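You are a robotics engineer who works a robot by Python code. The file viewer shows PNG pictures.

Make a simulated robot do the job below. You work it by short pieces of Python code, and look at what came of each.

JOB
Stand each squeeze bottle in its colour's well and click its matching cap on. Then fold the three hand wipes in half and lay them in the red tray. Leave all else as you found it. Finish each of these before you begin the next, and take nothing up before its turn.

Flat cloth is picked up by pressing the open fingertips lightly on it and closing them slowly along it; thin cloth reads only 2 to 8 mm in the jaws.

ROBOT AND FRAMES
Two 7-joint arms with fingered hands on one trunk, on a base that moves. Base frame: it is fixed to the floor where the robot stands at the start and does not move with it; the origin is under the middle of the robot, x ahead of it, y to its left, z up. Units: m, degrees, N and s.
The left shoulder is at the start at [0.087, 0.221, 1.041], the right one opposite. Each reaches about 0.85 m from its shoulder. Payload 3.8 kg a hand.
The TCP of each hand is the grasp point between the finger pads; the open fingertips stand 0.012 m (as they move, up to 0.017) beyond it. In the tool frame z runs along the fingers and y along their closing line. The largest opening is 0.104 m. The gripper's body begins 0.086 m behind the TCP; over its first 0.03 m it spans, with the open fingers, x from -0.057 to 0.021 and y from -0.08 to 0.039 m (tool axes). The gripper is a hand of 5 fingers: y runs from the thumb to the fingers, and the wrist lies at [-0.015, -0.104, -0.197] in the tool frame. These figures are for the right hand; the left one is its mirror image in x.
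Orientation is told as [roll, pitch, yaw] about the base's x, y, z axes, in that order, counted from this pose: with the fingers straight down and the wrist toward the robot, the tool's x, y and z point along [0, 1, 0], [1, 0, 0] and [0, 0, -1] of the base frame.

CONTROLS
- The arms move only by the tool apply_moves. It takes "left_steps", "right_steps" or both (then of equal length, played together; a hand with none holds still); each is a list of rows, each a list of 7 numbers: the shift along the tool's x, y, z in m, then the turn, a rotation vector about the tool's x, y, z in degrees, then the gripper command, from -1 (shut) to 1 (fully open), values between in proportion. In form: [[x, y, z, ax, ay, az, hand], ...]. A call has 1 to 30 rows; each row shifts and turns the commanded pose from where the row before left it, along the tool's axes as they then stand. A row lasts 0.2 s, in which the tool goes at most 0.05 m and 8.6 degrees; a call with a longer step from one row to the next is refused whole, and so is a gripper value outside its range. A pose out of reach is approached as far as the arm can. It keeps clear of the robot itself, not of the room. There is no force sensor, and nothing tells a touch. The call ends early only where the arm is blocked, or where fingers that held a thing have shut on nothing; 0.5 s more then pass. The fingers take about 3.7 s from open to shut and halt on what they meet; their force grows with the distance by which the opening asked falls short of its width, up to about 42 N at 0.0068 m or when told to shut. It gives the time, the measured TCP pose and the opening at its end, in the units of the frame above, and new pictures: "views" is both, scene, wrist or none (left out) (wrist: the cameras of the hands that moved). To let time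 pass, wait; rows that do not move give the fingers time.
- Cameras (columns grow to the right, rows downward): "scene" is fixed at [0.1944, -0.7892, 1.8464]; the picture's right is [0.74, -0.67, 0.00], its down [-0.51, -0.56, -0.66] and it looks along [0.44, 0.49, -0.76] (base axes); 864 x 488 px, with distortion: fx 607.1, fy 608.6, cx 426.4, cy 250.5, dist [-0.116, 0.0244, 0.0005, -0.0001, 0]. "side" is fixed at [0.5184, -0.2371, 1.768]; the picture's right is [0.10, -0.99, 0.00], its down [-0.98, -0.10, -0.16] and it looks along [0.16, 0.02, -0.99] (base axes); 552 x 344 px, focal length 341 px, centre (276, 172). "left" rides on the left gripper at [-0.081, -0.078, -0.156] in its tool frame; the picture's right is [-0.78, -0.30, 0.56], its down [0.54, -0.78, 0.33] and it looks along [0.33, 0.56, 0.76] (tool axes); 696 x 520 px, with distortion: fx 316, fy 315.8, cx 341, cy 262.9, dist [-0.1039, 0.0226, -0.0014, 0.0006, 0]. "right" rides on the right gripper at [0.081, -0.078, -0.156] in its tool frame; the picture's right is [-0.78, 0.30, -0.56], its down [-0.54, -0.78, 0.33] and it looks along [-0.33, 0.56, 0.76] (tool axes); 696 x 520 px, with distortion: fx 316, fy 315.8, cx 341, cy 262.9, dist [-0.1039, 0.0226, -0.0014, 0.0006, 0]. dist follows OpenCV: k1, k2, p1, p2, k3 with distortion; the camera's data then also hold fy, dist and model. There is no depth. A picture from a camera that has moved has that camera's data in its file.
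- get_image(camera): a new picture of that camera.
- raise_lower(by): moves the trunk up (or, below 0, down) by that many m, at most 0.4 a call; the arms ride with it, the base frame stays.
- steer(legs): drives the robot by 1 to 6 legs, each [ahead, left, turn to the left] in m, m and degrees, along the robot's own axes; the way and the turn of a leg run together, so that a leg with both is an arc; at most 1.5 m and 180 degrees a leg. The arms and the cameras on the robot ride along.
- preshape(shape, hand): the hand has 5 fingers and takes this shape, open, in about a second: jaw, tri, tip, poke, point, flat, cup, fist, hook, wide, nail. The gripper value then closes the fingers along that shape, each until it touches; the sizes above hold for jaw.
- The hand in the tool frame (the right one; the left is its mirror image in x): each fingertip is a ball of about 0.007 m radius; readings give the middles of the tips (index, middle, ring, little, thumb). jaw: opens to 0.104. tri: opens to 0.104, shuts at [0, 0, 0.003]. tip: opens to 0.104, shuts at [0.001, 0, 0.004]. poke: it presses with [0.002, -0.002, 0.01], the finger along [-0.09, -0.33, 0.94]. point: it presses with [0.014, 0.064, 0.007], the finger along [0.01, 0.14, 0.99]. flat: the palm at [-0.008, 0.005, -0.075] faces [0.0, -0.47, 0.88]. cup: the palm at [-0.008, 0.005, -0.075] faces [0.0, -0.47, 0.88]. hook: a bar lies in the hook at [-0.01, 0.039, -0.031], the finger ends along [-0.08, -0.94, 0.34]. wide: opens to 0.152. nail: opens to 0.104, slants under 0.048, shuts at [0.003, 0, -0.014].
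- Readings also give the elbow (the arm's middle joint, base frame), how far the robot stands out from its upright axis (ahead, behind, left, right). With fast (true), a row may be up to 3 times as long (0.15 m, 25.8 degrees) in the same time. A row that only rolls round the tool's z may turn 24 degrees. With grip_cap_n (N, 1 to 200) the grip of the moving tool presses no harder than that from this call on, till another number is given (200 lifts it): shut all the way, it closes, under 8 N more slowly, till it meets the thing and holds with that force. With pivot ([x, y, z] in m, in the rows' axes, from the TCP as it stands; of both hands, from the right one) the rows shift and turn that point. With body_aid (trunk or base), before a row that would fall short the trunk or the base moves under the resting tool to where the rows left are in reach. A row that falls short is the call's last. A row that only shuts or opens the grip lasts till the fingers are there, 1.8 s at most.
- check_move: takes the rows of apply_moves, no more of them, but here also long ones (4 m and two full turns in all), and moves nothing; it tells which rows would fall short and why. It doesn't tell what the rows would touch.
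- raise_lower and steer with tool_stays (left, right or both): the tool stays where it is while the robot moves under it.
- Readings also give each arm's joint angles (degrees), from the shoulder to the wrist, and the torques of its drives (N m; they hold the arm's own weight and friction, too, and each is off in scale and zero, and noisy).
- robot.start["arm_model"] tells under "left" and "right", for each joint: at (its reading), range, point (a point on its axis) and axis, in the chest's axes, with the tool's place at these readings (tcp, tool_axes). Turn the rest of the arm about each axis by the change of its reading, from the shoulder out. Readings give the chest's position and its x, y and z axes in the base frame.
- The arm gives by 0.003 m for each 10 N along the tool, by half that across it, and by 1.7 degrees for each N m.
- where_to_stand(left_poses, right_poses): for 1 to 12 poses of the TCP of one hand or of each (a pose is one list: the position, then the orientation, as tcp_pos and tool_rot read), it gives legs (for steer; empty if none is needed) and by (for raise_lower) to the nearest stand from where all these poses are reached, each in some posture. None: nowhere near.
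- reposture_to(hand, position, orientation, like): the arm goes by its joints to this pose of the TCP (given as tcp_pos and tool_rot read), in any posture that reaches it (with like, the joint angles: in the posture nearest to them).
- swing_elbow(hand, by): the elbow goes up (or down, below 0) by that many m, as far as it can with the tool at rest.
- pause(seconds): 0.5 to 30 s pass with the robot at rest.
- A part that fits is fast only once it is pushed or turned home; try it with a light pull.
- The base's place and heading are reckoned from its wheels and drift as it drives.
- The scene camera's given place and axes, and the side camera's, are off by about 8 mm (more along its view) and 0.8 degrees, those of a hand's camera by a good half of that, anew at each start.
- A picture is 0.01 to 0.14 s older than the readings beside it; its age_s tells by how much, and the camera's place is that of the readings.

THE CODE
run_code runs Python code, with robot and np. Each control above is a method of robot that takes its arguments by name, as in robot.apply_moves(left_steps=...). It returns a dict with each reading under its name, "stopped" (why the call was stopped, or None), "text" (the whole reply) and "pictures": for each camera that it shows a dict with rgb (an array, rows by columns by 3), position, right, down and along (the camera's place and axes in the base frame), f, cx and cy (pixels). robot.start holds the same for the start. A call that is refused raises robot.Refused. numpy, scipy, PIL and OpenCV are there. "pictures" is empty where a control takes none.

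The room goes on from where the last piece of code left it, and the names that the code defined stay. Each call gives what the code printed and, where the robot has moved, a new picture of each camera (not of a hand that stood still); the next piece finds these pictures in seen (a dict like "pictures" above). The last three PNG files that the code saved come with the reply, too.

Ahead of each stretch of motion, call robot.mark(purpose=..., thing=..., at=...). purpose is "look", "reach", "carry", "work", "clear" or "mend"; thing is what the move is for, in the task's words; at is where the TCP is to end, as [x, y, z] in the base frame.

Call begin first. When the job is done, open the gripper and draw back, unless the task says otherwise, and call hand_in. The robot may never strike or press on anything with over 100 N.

Request:
begin()

```text
The code runs in /workdir/runs/start0.
clock: 0.0
left_tcp_pos: [0.5846, 0.1126, 0.9786]
left_tool_rot: [0.0, 0.4, 0.1]
left_width: 0.1036
left_shape: jaw
left_fingertips: [[-0.0061, 0.0583, 0.0036], [0.0112, 0.0587, 0.0038], [0.0276, 0.0599, 0.0], [0.044, 0.0563, -0.0179], [-0.0002, -0.0595, 0.0024]]
left_joint angles: [78.1, 17.3, -31.5, 102.7, 29.9, -114.9, 37.0]
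left_joint torques: [16.79, -0.77, 4.93, 3.41, -0.32, 0.6, -0.13]
left_elbow: [0.3501, 0.293, 0.932]
right_tcp_pos: [0.3851, -0.3326, 1.0336]
right_tool_rot: [-0.2, -0.3, -0.5]
right_width: 0.1036
right_shape: jaw
right_fingertips: [[0.0069, 0.0575, 0.0028], [-0.0113, 0.0593, 0.004], [-0.0281, 0.0588, 0.0], [-0.0439, 0.058, -0.0186], [0.0008, -0.0579, 0.0017]]
right_joint angles: [67.4, 123.9, -22.4, 133.2, 112.2, -65.1, 27.7]
right_joint torques: [2.14, 5.79, 5.68, -4.66, -0.26, 0.75, -0.03]
right_elbow: [-0.0171, -0.4701, 1.1579]
trunk travel left (down, up): [-0.133, 0.324]
robot x, y, heading: [-0.0034, -0.0016, 0.0]
stands out: [0.66, 0.32, 0.37, 0.54]
chest position: [0.0436, 0.0086, 1.0531]
chest axes: [[0.964, -0.0022, -0.2657], [0.0, 1.0, -0.0082], [0.2657, 0.0079, 0.964]]
at 0 s; pictures: scene, right, left, side
```

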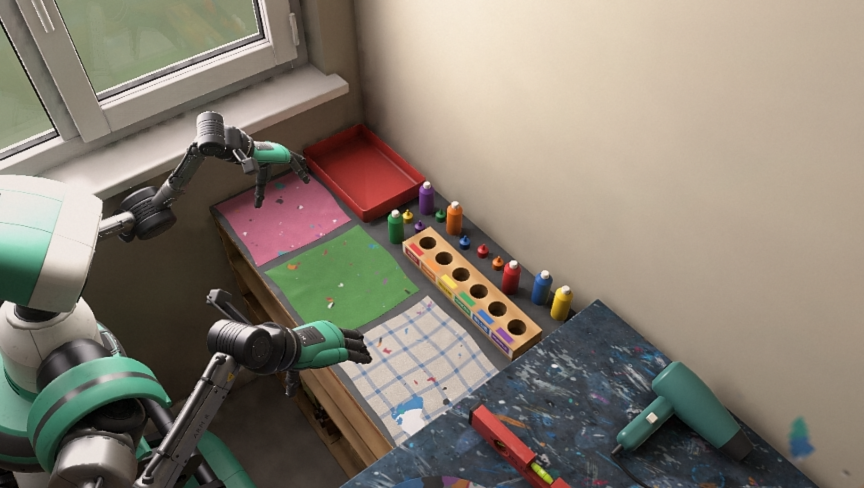

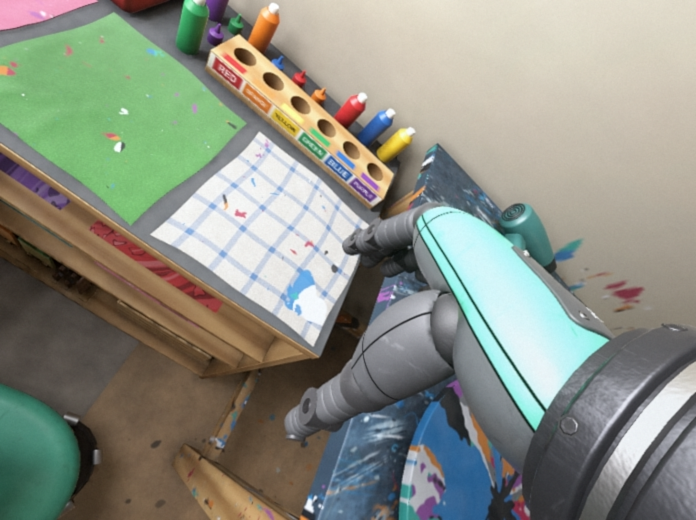

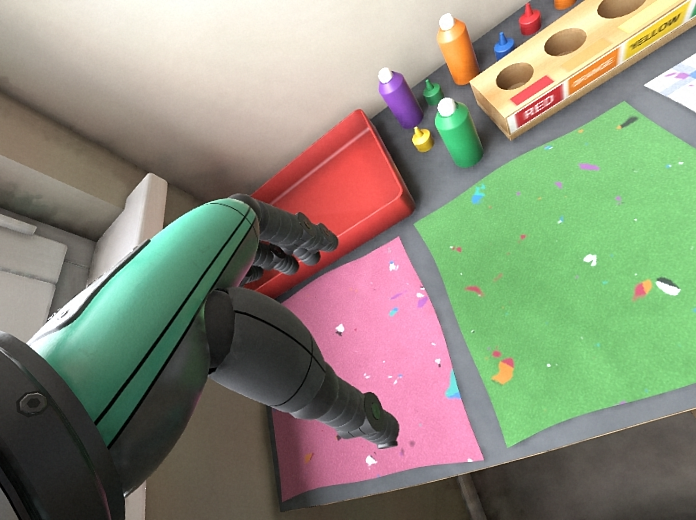

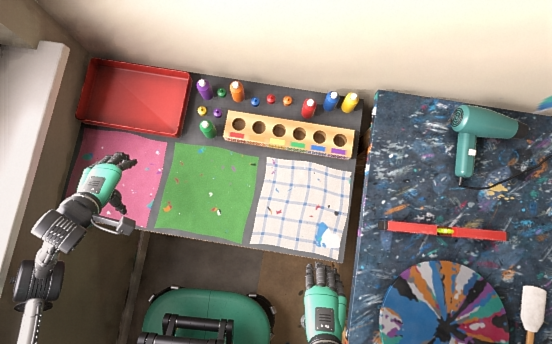

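```python
import json, os
print(robot.start.keys())
for k,v in robot.start.items():
    if k not in ('pictures','text'): print(k, v)
for c,p in robot.start['pictures'].items():
    print(c,{k:(v if k!='rgb' else v.shape) for k,v in p.items()})
print(os.getcwd(), os.listdir('.'))
print([m for m in dir(robot) if not m.startswith('_')])
```

```text
dict_keys(['stopped', 'text', 'clock', 'left_tcp_pos', 'left_tool_rot', 'left_width', 'left_shape', 'left_fingertips', 'left_joint angles', 'left_joint torques', 'left_elbow', 'right_tcp_pos', 'right_tool_rot', 'right_width', 'right_shape', 'right_fingertips', 'right_joint angles', 'right_joint torques', 'right_elbow', 'trunk travel left (down, up)', 'robot x, y, heading', 'stands out', 'chest position', 'chest axes', 'pictures', 'arm_model'])
stopped None
clock 0.0
left_tcp_pos [0.5846, 0.1126, 0.9786]
left_tool_rot [0.0, 0.4, 0.1]
left_width 0.1036
left_shape jaw
left_fingertips [[-0.0061, 0.0583, 0.0036], [0.0112, 0.0587, 0.0038], [0.0276, 0.0599, 0.0], [0.044, 0.0563, -0.0179], [-0.0002, -0.0595, 0.0024]]
left_joint angles [78.1, 17.3, -31.5, 102.7, 29.9, -114.9, 37.0]
left_joint torques [16.79, -0.77, 4.93, 3.41, -0.32, 0.6, -0.13]
left_elbow [0.3501, 0.293, 0.932]
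right_tcp_pos [0.3851, -0.3326, 1.0336]
right_tool_rot [-0.2, -0.3, -0.5]
right_width 0.1036
right_shape jaw
right_fingertips [[0.0069, 0.0575, 0.0028], [-0.0113, 0.0593, 0.004], [-0.0281, 0.0588, 0.0], [-0.0439, 0.058, -0.0186], [0.0008, -0.0579, 0.0017]]
right_joint angles [67.4, 123.9, -22.4, 133.2, 112.2, -65.1, 27.7]
right_joint torques [2.14, 5.79, 5.68, -4.66, -0.26, 0.75, -0.03]
right_elbow [-0.0171, -0.4701, 1.1579]
trunk travel left (down, up) [-0.133, 0.324]
robot x, y, heading [-0.0034, -0.0016, 0.0]
stands out [0.66, 0.32, 0.37, 0.54]
chest position [0.0436, 0.0086, 1.0531]
chest axes [[0.964, -0.0022, -0.2657], [0.0, 1.0, -0.0082], [0.2657, 0.0079, 0.964]]
arm_model {'left': {'at': [78.06, 17.34, -31.5, 102.73, 29.88, -114.95, 37.02], 'range': [[-66.0, 170.0], [-23.0, 147.0], [-147.0, 147.0], [2.0, 144.0], [-164.0, 164.0], [-115.0, 115.0], [-172.0, 172.0]], 'point': [[0.0445, 0.1436, 0.0013], [0.0443, 0.2126, 0.0019], [0.126, 0.239, -0.0156], [0.3265, 0.2858, -0.0328], [0.3681, 0.2326, 0.0528], [0.3948, 0.1081, 0.2359], [0.438, 0.1089, 0.2019]], 'axis': [[0.0022, -1.0, -0.0079], [0.2113, -0.0072, 0.9774], [-0.9323, -0.3017, 0.1993], [0.1398, -0.8091, -0.5708], [-0.1198, 0.5584, -0.8209], [-0.3684, -0.7928, -0.4855], [-0.7854, -0.014, 0.6189]], 'slides': [False, False, False, False, False, False, False], 'tcp': [0.5461, 0.0965, 0.0716], 'tool_axes': [[-0.0054, 0.9999, 0.0159], [0.967, 0.0011, 0.2548], [0.2547, 0.0167, -0.9669]]}, 'right': {'at': [67.43, 123.87, -22.39, 133.23, 112.22, -65.09, 27.74], 'range': [[-66.0, 170.0], [-23.0, 147.0], [-147.0, 147.0], [2.0, 144.0], [-164.0, 164.0], [-115.0, 115.0], [-172.0, 172.0]], 'point': [[0.0451, -0.1606, -0.0011], [0.0453, -0.2296, -0.0016], [0.0004, -0.3026, 0.0168], [-0.0849, -0.4793, 0.0811], [0.0038, -0.4583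, 0.141], [0.1877, -0.3662, 0.2272], [0.2313, -0.3659, 0.1937]], 'axis': [[0.0022, -1.0, -0.0079], [-0.388, 0.0064, -0.9216], [-0.5118, -0.8331, 0.2097], [-0.5609, 0.5089, 0.653], [0.8247, 0.4129, 0.3866], [0.2795, -0.8917, 0.3559], [0.7933, 0.0057, -0.6088]], 'slides': [False, False, False, False, False, False, False], 'tcp': [0.3411, -0.3495, 0.0653], 'tool_axes': [[0.0043, 0.9999, 0.015], [0.9636, -0.0082, 0.2671], [0.2672, 0.0133, -0.9636]]}}
scene {'position': array([ 0.1944, -0.7892,  1.8464]), 'right': array([ 0.7417, -0.6707,  0.    ]), 'down': array([-0.5068, -0.5605, -0.655 ]), 'along': array([ 0.4393,  0.4858, -0.7556]), 'f': 607.1, 'cx': 426.4, 'cy': 250.5, 'fy': 608.6, 'dist': array([-1.16e-01,  2.44e-02,  5.00e-04, -1.00e-04,  0.00e+00]), 'model': 'radial', 'age_s': 0.083, 'rgb': (488, 864, 3)}
right {'position': array([ 0.3081, -0.25  ,  1.1872]), 'right': array([ 0.2868, -0.7765,  0.5611]), 'down': array([-0.7793, -0.5297, -0.3348]), 'along': array([ 0.5572, -0.3412, -0.7571]), 'f': 316.0, 'cx': 341.0, 'cy': 262.9, 'fy': 315.8, 'dist': array([-0.1039,  0.0226, -0.0014,  0.0006,  0.    ]), 'model': 'radial', 'age_s': 0.028, 'rgb': (520, 696, 3)}
left {'position': array([0.5091, 0.0318, 1.1349]), 'right': array([-0.2993, -0.7765, -0.5545]), 'down': array([-0.7798,  0.5339, -0.3268]), 'along': array([ 0.5498,  0.3347, -0.7653]), 'f': 316.0, 'cx': 341.0, 'cy': 262.9, 'fy': 315.8, 'dist': array([-0.1039,  0.0226, -0.0014,  0.0006,  0.    ]), 'model': 'radial', 'age_s': 0.037, 'rgb': (520, 696, 3)}
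side {'position': array([ 0.5184, -0.2371,  1.768 ]), 'right': array([ 0.1005, -0.9949,  0.    ]), 'down': array([-0.9816, -0.0991, -0.1634]), 'along': array([ 0.1626,  0.0164, -0.9866]), 'f': 340.8, 'cx': 276.0, 'cy': 172.0, 'age_s': 0.082, 'rgb': (344, 552, 3)}
/workdir/runs/start0 ['now.json', '.link', '.new', '.mark', '.shown', 'printed.txt', 'pics']
['Refused', 'start']
at 0 s; pictures: none, as the robot has not moved
```

```python
import cv2
from PIL import Image
from scipy.spatial.transform import Rotation as Rot
P0=robot.start['pictures']
def Kmat(p):
    return np.array([[p['f'],0,p['cx']],[0,p.get('fy',p['f']),p['cy']],[0,0,1.]])
def dist(p): return np.array(p.get('dist',np.zeros(5)),float)
def ray(p,uv):
    n=cv2.undistortPointsIter(np.array(uv,float).reshape(-1,1,2),Kmat(p),dist(p),None,None,(3,100,1e-9)).reshape(-1,2)
    d=n[:,0:1]*p['right']+n[:,1:2]*p['down']+p['along']
    d/=np.linalg.norm(d,axis=1,keepdims=True)
    return d if np.ndim(uv)>1 else d[0]
def onz(p,uv,z):
    d=ray(p,uv); o=p['position']
    t=(z-o[2])/d[...,2]
    return o+d*np.expand_dims(t,-1)
def proj(p,X):
    X=np.array(X,float); one=X.ndim==1
    X=X.reshape(-1,3)-p['position']
    c=np.stack([X@p['right'],X@p['down'],X@p['along']],1)
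    uv=cv2.projectPoints(c,np.zeros(3),np.zeros(3),Kmat(p),dist(p))[0].reshape(-1,2)
    return uv[0] if one else uv
def tri(obs):
    A=np.zeros((3,3));b=np.zeros(3)
    for p,uv in obs:
        d=ray(p,uv);M=np.eye(3)-np.outer(d,d);A+=M;b+=M@p['position']
    X=np.linalg.solve(A,b)
    return X,[np.round(proj(p,X)-np.array(uv),1) for p,uv in obs]
def crop(p,box,s,name,grid=True,marks=None):
    rgb=p['rgb'] if isinstance(p,dict) else p
    x0,y0,x1,y1=box
    im=cv2.resize(np.ascontiguousarray(rgb[y0:y1,x0:x1]),None,fx=s,fy=s,interpolation=cv2.INTER_CUBIC)
    if grid:
        st=10 if s>=6 else 20 if s>=3 else 50
        for x in range((x0//st+1)*st,x1,st):
            X=int((x-x0+.5)*s); cv2.line(im,(X,0),(X,8),(255,255,0),1); cv2.putText(im,str(x),(X-12,20),0,.38,(255,255,0),1)
        for y in range((y0//st+1)*st,y1,st):
            Y=int((y-y0+.5)*s); cv2.line(im,(0,Y),(8,Y),(255,255,0),1); cv2.putText(im,str(y),(10,Y+4),0,.38,(255,255,0),1)
    if marks is not None:
        for m in np.array(marks).reshape(-1,2):
            cv2.circle(im,(int((m[0]-x0+.5)*s),int((m[1]-y0+.5)*s)),2,(0,255,255),-1)
    Image.fromarray(im).save(name)
    return im
crop(P0['scene'],(370,160,600,380),5,'a.png')
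crop(P0['side'],(180,60,380,180),6,'b.png')
crop(P0['left'],(360,0,696,200),4,'c.png')
```

```text
at 0 s; pictures: a.png, b.png, c.png
```

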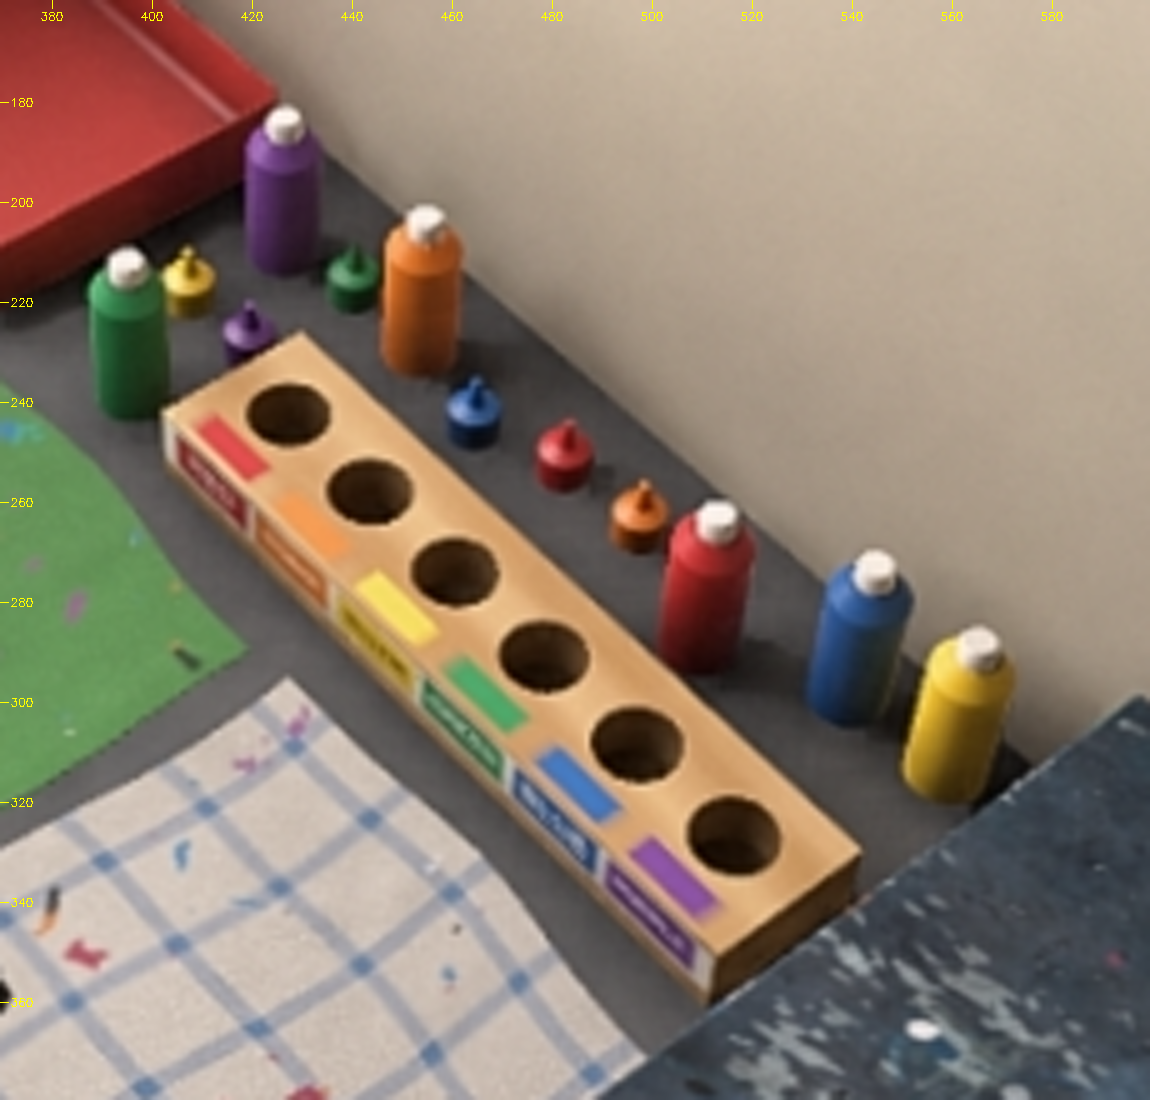

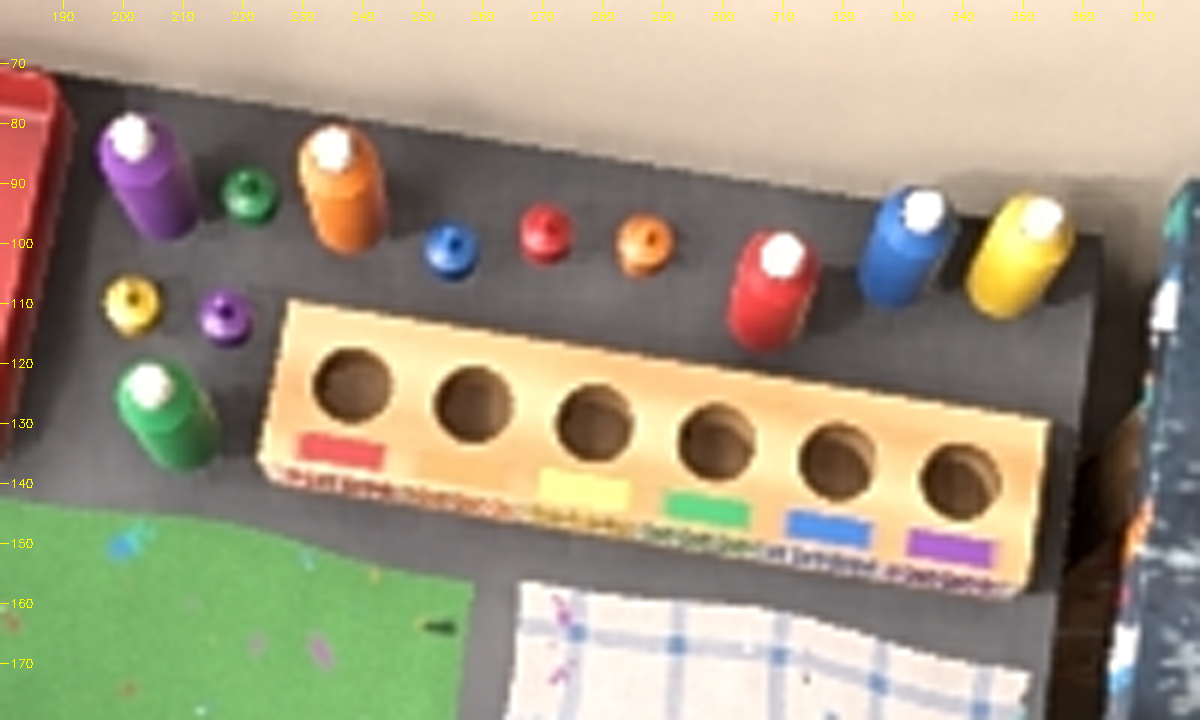

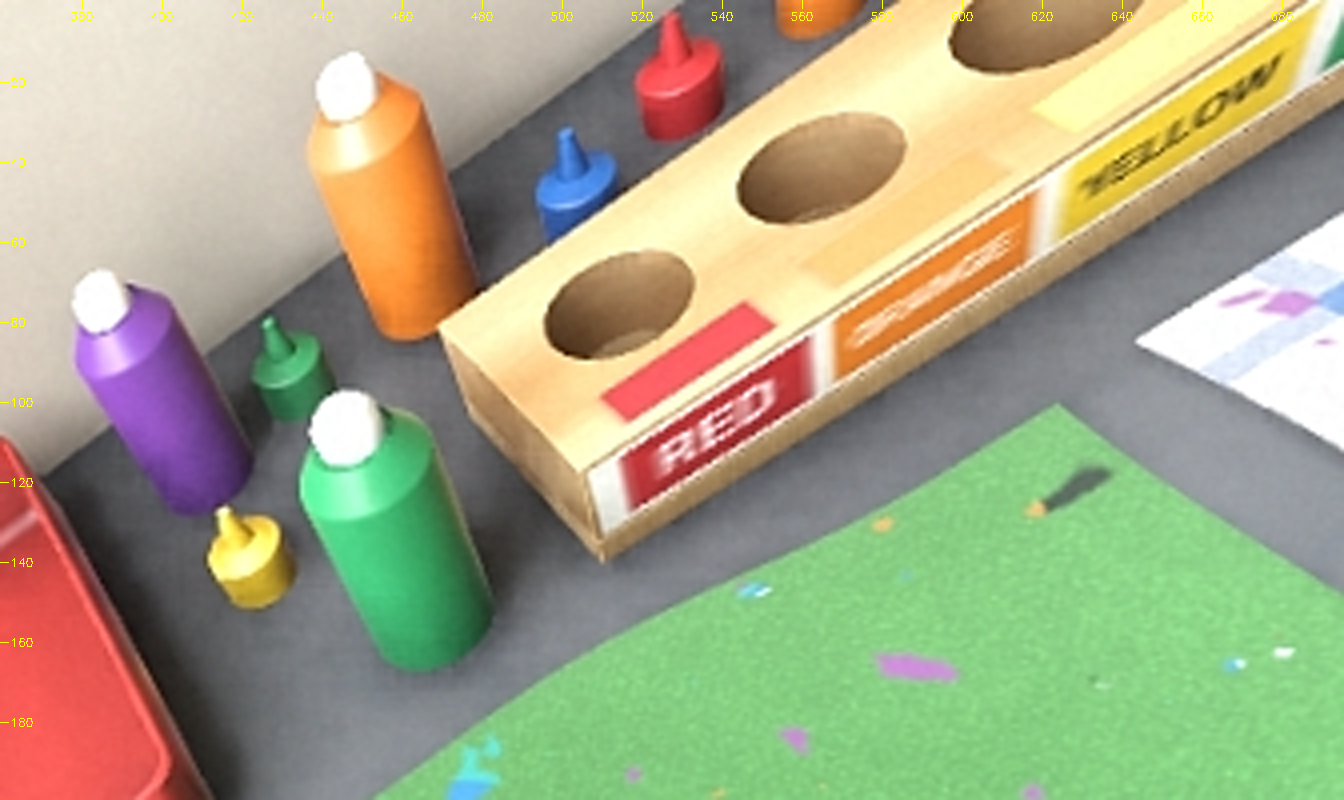

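```python
crop(P0['right'],(160,0,440,220),5,'a.png')
crop(P0['side'],(50,40,400,280),4,'b.png')
crop(P0['scene'],(190,100,620,470),3,'c.png')
```

```text
at 0 s; pictures: a.png, b.png, c.png
```

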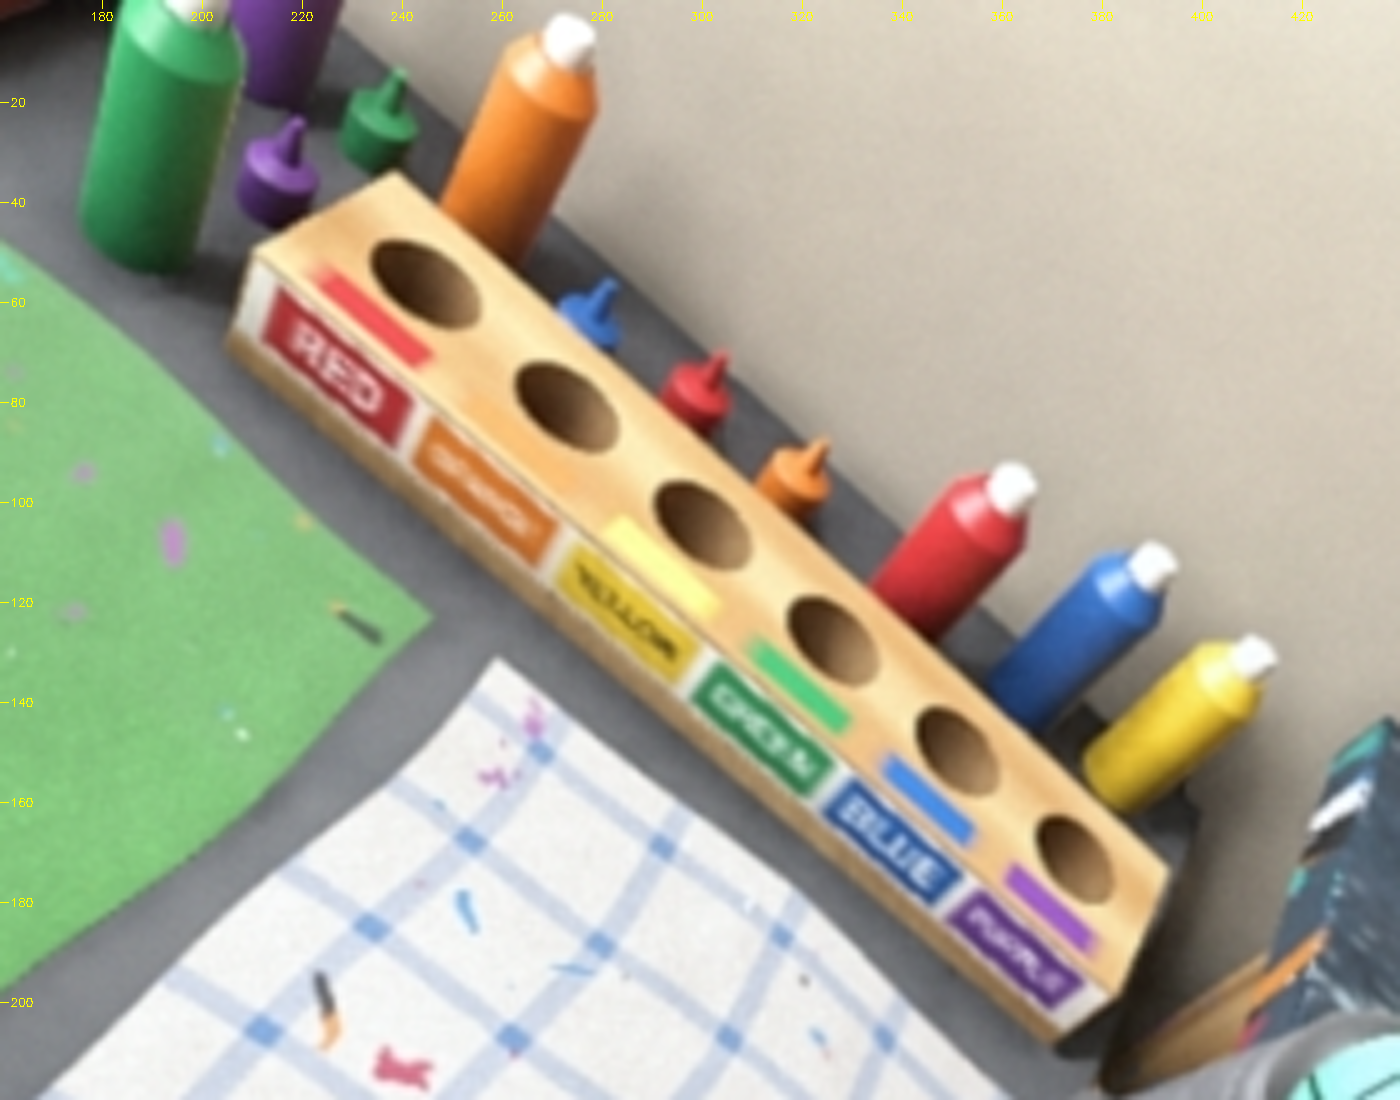

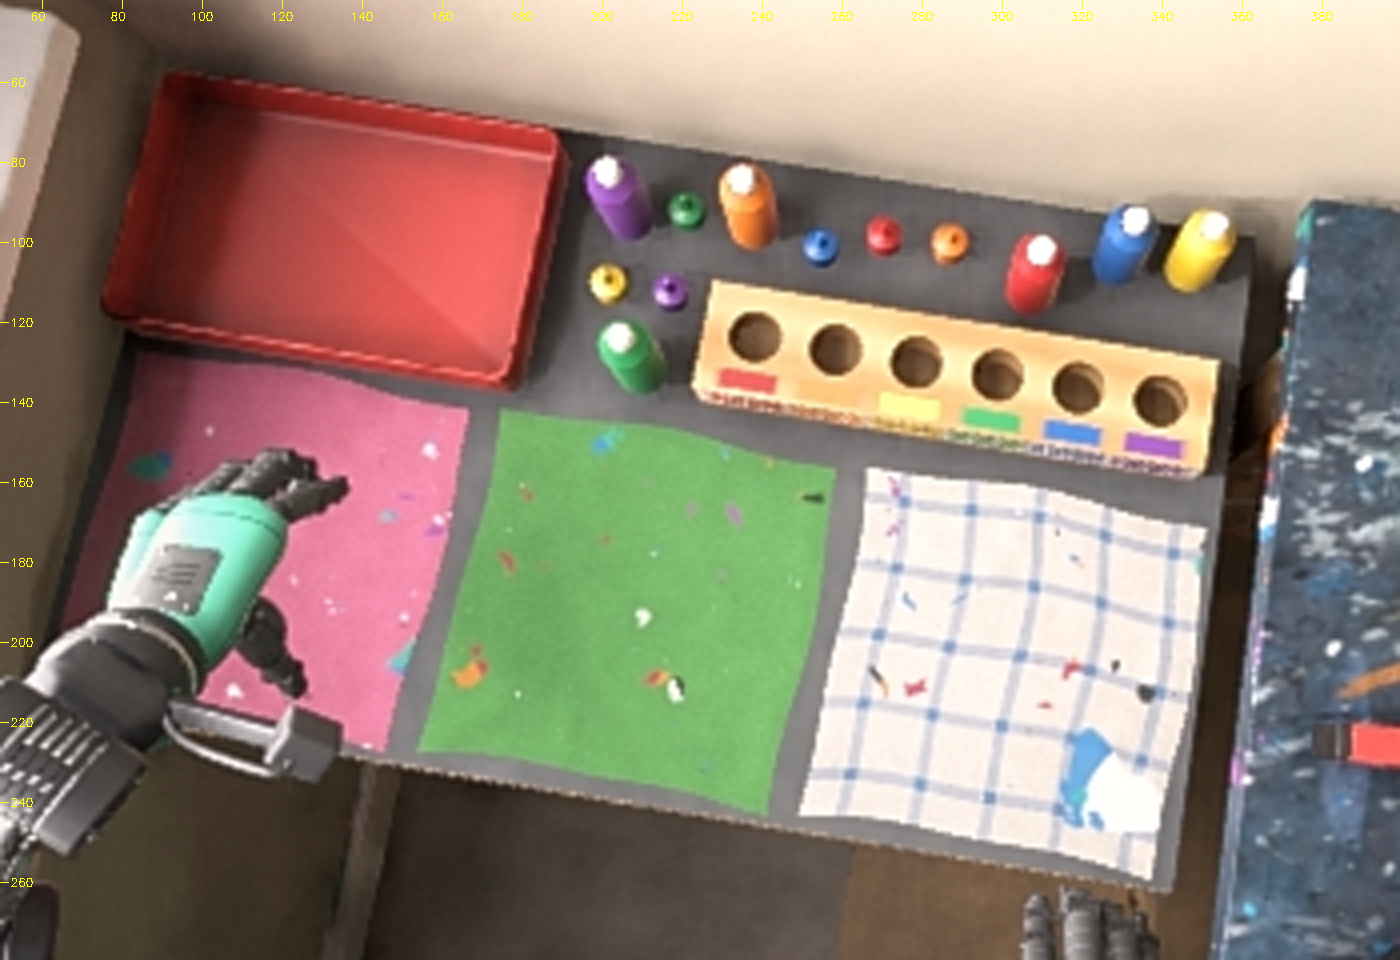

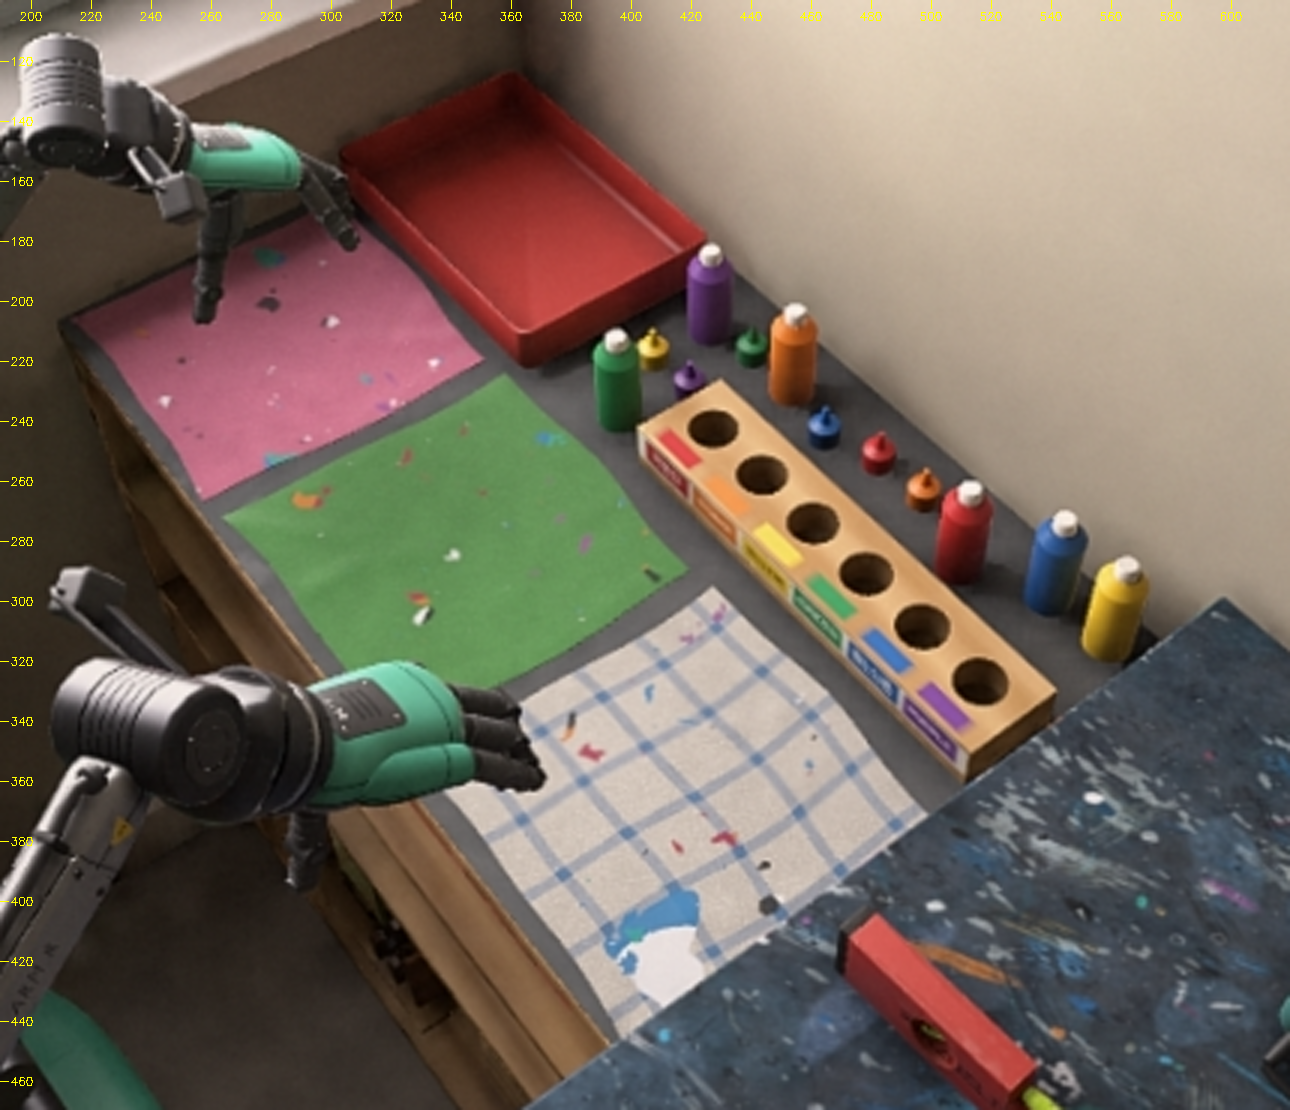

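```python
from scipy.optimize import least_squares
def cv_(o,s,d): return {k:(o[0]+v[0]/s-.5,o[1]+v[1]/s-.5) for k,v in d.items()}
O={}
O['scene']=cv_((370,160),5,dict(w0=(288,414),w1=(370,492),w2=(455,572),w3=(544,657),w4=(637,745),w5=(733,836),rbl=(302,332),rfl=(163,410),rfr=(714,955),rbr=(862,851),
 bp=(285,118),bo=(427,218),bg=(127,261),br=(718,514),bb=(877,564),by=(980,641),cy=(189,250),cp=(250,303),cg=(355,246),cb=(477,379),cr=(570,423),co=(645,483),gbr=(247,649),wbl=(289,677)))
O['side']=cv_((180,60),6,dict(w0=(353,385),w1=(474,404),w2=(595,423),w3=(716,442),w4=(838,462),w5=(960,482),rbl=(290,299),rfl=(260,459),rfr=(1027,582),rbr=(1049,422),
 bp=(129,132),bo=(332,146),bg=(148,381),br=(784,253),bb=(926,209),by=(1045,215),cy=(130,296),cp=(224,313),cg=(249,187),cb=(453,244),cr=(549,226),co=(650,236),gbr=(474,583),wbl=(521,581)))
O['left']=cv_((360,0),4,dict(w0=(619,305),w1=(821,168),rbl=(440,326),rfl=(585,472),bp=(97,288),bo=(343,73),bg=(343,414),cy=(223,510),cg=(268,319),cb=(567,131),cr=(671,13),gbr=(1058,403),wbl=(1136,342)))
O['right']=cv_((160,0),5,dict(w0=(426,284),w1=(567,407),w2=(703,526),w3=(833,641),w4=(958,751),w5=(1074,859),rbl=(396,171),rfl=(254,250),rfr=(1117,993),rbr=(1171,871),
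 bo=(575,30),br=(1016,478),bb=(1157,557),by=(1258,649),cp=(298,120),cg=(401,71),cb=(611,282),cr=(723,355),co=(824,441),gbr=(434,617),wbl=(497,657)))
O['side'].update(cv_((50,40),4,dict(gbl=(501,409),gfl=(418,750),gfr=(767,815),wfl=(799,815),wfr=(1152,879),wbr=(1206,528),pbr=(469,409),pfr=(386,750),gw=(643,617),tfr=(1171,891))))
O['scene'].update(cv_((190,100),3,dict(gbl=(506,373),gfl=(222,517),pbr=(485,359),pfr=(202,500),gw=(453,555),pfl=(72,319))))
O['left'].update(dict(gbl=(414,224),gfl=(507,447),pbr=(399.5,236),pfr=(483,459.5),gw=(590.5,260),pfl=(282,501)))
O['right'].update(dict(gbl=(113,12.5),gfr=(130,224),wfl=(150,235),wfr=(313.5,346),gw=(124,111),tfr=(319,357.5)))
def adj(p,x):
    q=dict(p);R=Rot.from_rotvec(x[3:6]).as_matrix()
    q['position']=p['position']+x[:3]
    for k in('right','down','along'): q[k]=R@p[k]
    return q
names=sorted({k for o in O.values() for k in o if sum(k in oo for oo in O.values())>=2})
X0=np.array([tri([(P0[c],O[c][n]) for c in O if n in O[c]])[0] for n in names])
cams=list(O)
def res(x):
    r=[];X=x[24:].reshape(-1,3);D=dict(zip(names,X))
    for i,c in enumerate(cams):
        e=x[6*i:6*i+6];q=adj(P0[c],e)
        ns=[n for n in names if n in O[c]]
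        r+=list(((proj(q,np.array([D[n] for n in ns]))-np.array([O[c][n] for n in ns]))/0.5).ravel())
        sp,sr=(0.008,0.8) if c in('scene','side') else (0.005,0.5)
        r+=list(e[:3]/sp*1.3)+list(np.degrees(e[3:])/sr*1.3)
    for grp,s in((['w0','w1','w2','w3','w4','w5','rbl','rfl','rfr','rbr'],.0005),(['bp','bo','bg','br','bb','by'],.0005),(['cy','cp','cg','cb','cr','co'],.0005),(['gbr','wbl','gbl','gfl','gfr','wfl','wfr','pbr','pfr','gw','pfl'],.001)):
        z=np.array([D[n][2] for n in grp]); r+=list((z-z.mean())/s)
    return np.array(r)
s=least_squares(res,np.r_[np.zeros(24),X0.ravel()],loss='soft_l1')
PT=dict(zip(names,s.x[24:].reshape(-1,3)))
CE={c:s.x[6*i:6*i+6] for i,c in enumerate(cams)}
PA={c:adj(P0[c],CE[c]) for c in cams}
np.set_printoptions(precision=4,suppress=True,linewidth=160)
for c in cams: print(c,CE[c][:3],np.degrees(CE[c][3:]), np.sqrt(np.mean([(proj(PA[c],PT[n])-O[c][n])**2 for n in names if n in O[c]])))
for n,x0 in zip(names,X0): print(n,PT[n],x0)
```

```text
scene [ 0.0003 -0.0002 -0.0007] [ 0.4943 -0.0113  0.4244] 0.19591385542057146
side [-0.0017 -0.0029  0.0013] [-0.4212  0.2207 -0.3296] 0.4540179287441196
left [ 0.001  -0.0012 -0.002 ] [ 0.2399 -0.1809  0.0814] 0.19425302130754682
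right [-0.0004  0.0028  0.0017] [0.0819 0.0016 0.0075] 0.18867698056682364
bb [ 0.8844 -0.3672  0.8962] [ 0.8968 -0.3687  0.883 ]
bg [ 0.7699 -0.0317  0.8963] [ 0.7788 -0.0296  0.8853]
bo [ 0.8871 -0.0998  0.8962] [ 0.8962 -0.0998  0.8882]
bp [ 0.8835 -0.0087  0.8962] [ 0.8952 -0.0057  0.8847]
br [ 0.8565 -0.3055  0.8962] [ 0.8694 -0.3059  0.8822]
by [ 0.8857 -0.4208  0.8962] [ 0.8983 -0.4232  0.883 ]
cb [ 0.871  -0.1513  0.8415] [ 0.8779 -0.1527  0.834 ]
cg [ 0.8889 -0.0515  0.8417] [ 0.8976 -0.0512  0.8324]
co [ 0.8825 -0.2447  0.8416] [ 0.8955 -0.2442  0.8265]
cp [ 0.8261 -0.0476  0.8417] [ 0.8376 -0.0435  0.8268]
cr [ 0.8841 -0.1967  0.8414] [ 0.8912 -0.1986  0.8335]
cy [ 0.8286 -0.0017  0.8416] [0.839  0.0006 0.8277]
gbl [0.7312 0.0661 0.8079] [0.7428 0.0723 0.791 ]
gbr [ 0.7107 -0.1783  0.809 ] [ 0.7166 -0.1794  0.8008]
gfl [0.4847 0.0909 0.8082] [0.4878 0.097  0.7909]
gfr [ 0.4643 -0.1536  0.8085] [ 0.4693 -0.1488  0.7928]
gw [ 0.5921 -0.0534  0.808 ] [ 0.5973 -0.0526  0.7972]
pbr [0.7285 0.0887 0.8083] [0.7421 0.0984 0.7844]
pfl [0.5037 0.3589 0.808 ] [0.5042 0.3361 0.8197]
pfr [0.4821 0.1147 0.8083] [0.4853 0.1212 0.7905]
rbl [ 0.8287 -0.0812  0.848 ] [ 0.8386 -0.0806  0.838 ]
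rbr [ 0.8046 -0.439   0.8482] [ 0.816  -0.4416  0.8342]
rfl [ 0.75   -0.0764  0.8481] [ 0.7589 -0.0755  0.838 ]
rfr [ 0.7271 -0.4326  0.8482] [ 0.737  -0.4352  0.8345]
tfr [ 0.4378 -0.4395  0.8008] [ 0.4408 -0.4341  0.8032]
w0 [ 0.7909 -0.1148  0.8481] [ 0.7989 -0.115   0.8391]
w1 [ 0.7871 -0.172   0.8481] [ 0.7944 -0.1731  0.84  ]
w2 [ 0.7834 -0.2288  0.848 ] [ 0.7969 -0.227   0.8308]
w3 [ 0.7796 -0.2857  0.848 ] [ 0.7927 -0.2853  0.8311]
w4 [ 0.776  -0.3428  0.8481] [ 0.788  -0.3437  0.8325]
w5 [ 0.7719 -0.3995  0.848 ] [ 0.7834 -0.4015  0.8329]
wbl [ 0.7138 -0.2006  0.8083] [ 0.7199 -0.2021  0.8001]
wfl [ 0.4657 -0.1776  0.8082] [ 0.4714 -0.1723  0.7908]
wfr [ 0.4458 -0.4226  0.8082] [ 0.4488 -0.4189  0.8083]
at 0 s; pictures: none, as the robot has not moved
```

```python
ZT=0.807
def circ(c,r,z,n=48):
    a=np.linspace(0,2*np.pi,n+1);return np.c_[c[0]+r*np.cos(a),c[1]+r*np.sin(a),np.full(n+1,z)]
def overlay(p,box,s,name,curves,col=(0,255,255)):
    im=crop(p,box,s,name)
    for cu in curves:
        uv=(proj(p,cu)-np.array(box[:2])+.5)*s
        cv2.polylines(im,[np.round(uv).astype(np.int32)],False,col,1,cv2.LINE_AA)
    Image.fromarray(im).save(name)
def model():
    cs=[]
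    for n in('bp','bo','bg','br','bb','by'):
        c=PT[n];cs+=[circ(c,.016,ZT),circ(c,.016,.877),circ(c,.007,.896),circ(c,.007,.886)]
    for n in('cp','co','cg','cr','cb','cy'):
        c=PT[n];cs+=[circ(c,.012,ZT),circ(c,.012,.823),circ(c,.002,.8415)]
    for i in range(6): cs+=[circ(PT['w%d'%i],.018,.848)]
    return cs
overlay(PA['left'],(370,0,600,180),6,'a.png',model())
overlay(PA['right'],(160,0,440,220),5,'b.png',model())
overlay(PA['scene'],(380,170,590,370),6,'c.png',model())
```

```text
at 0 s; pictures: a.png, b.png, c.png
```

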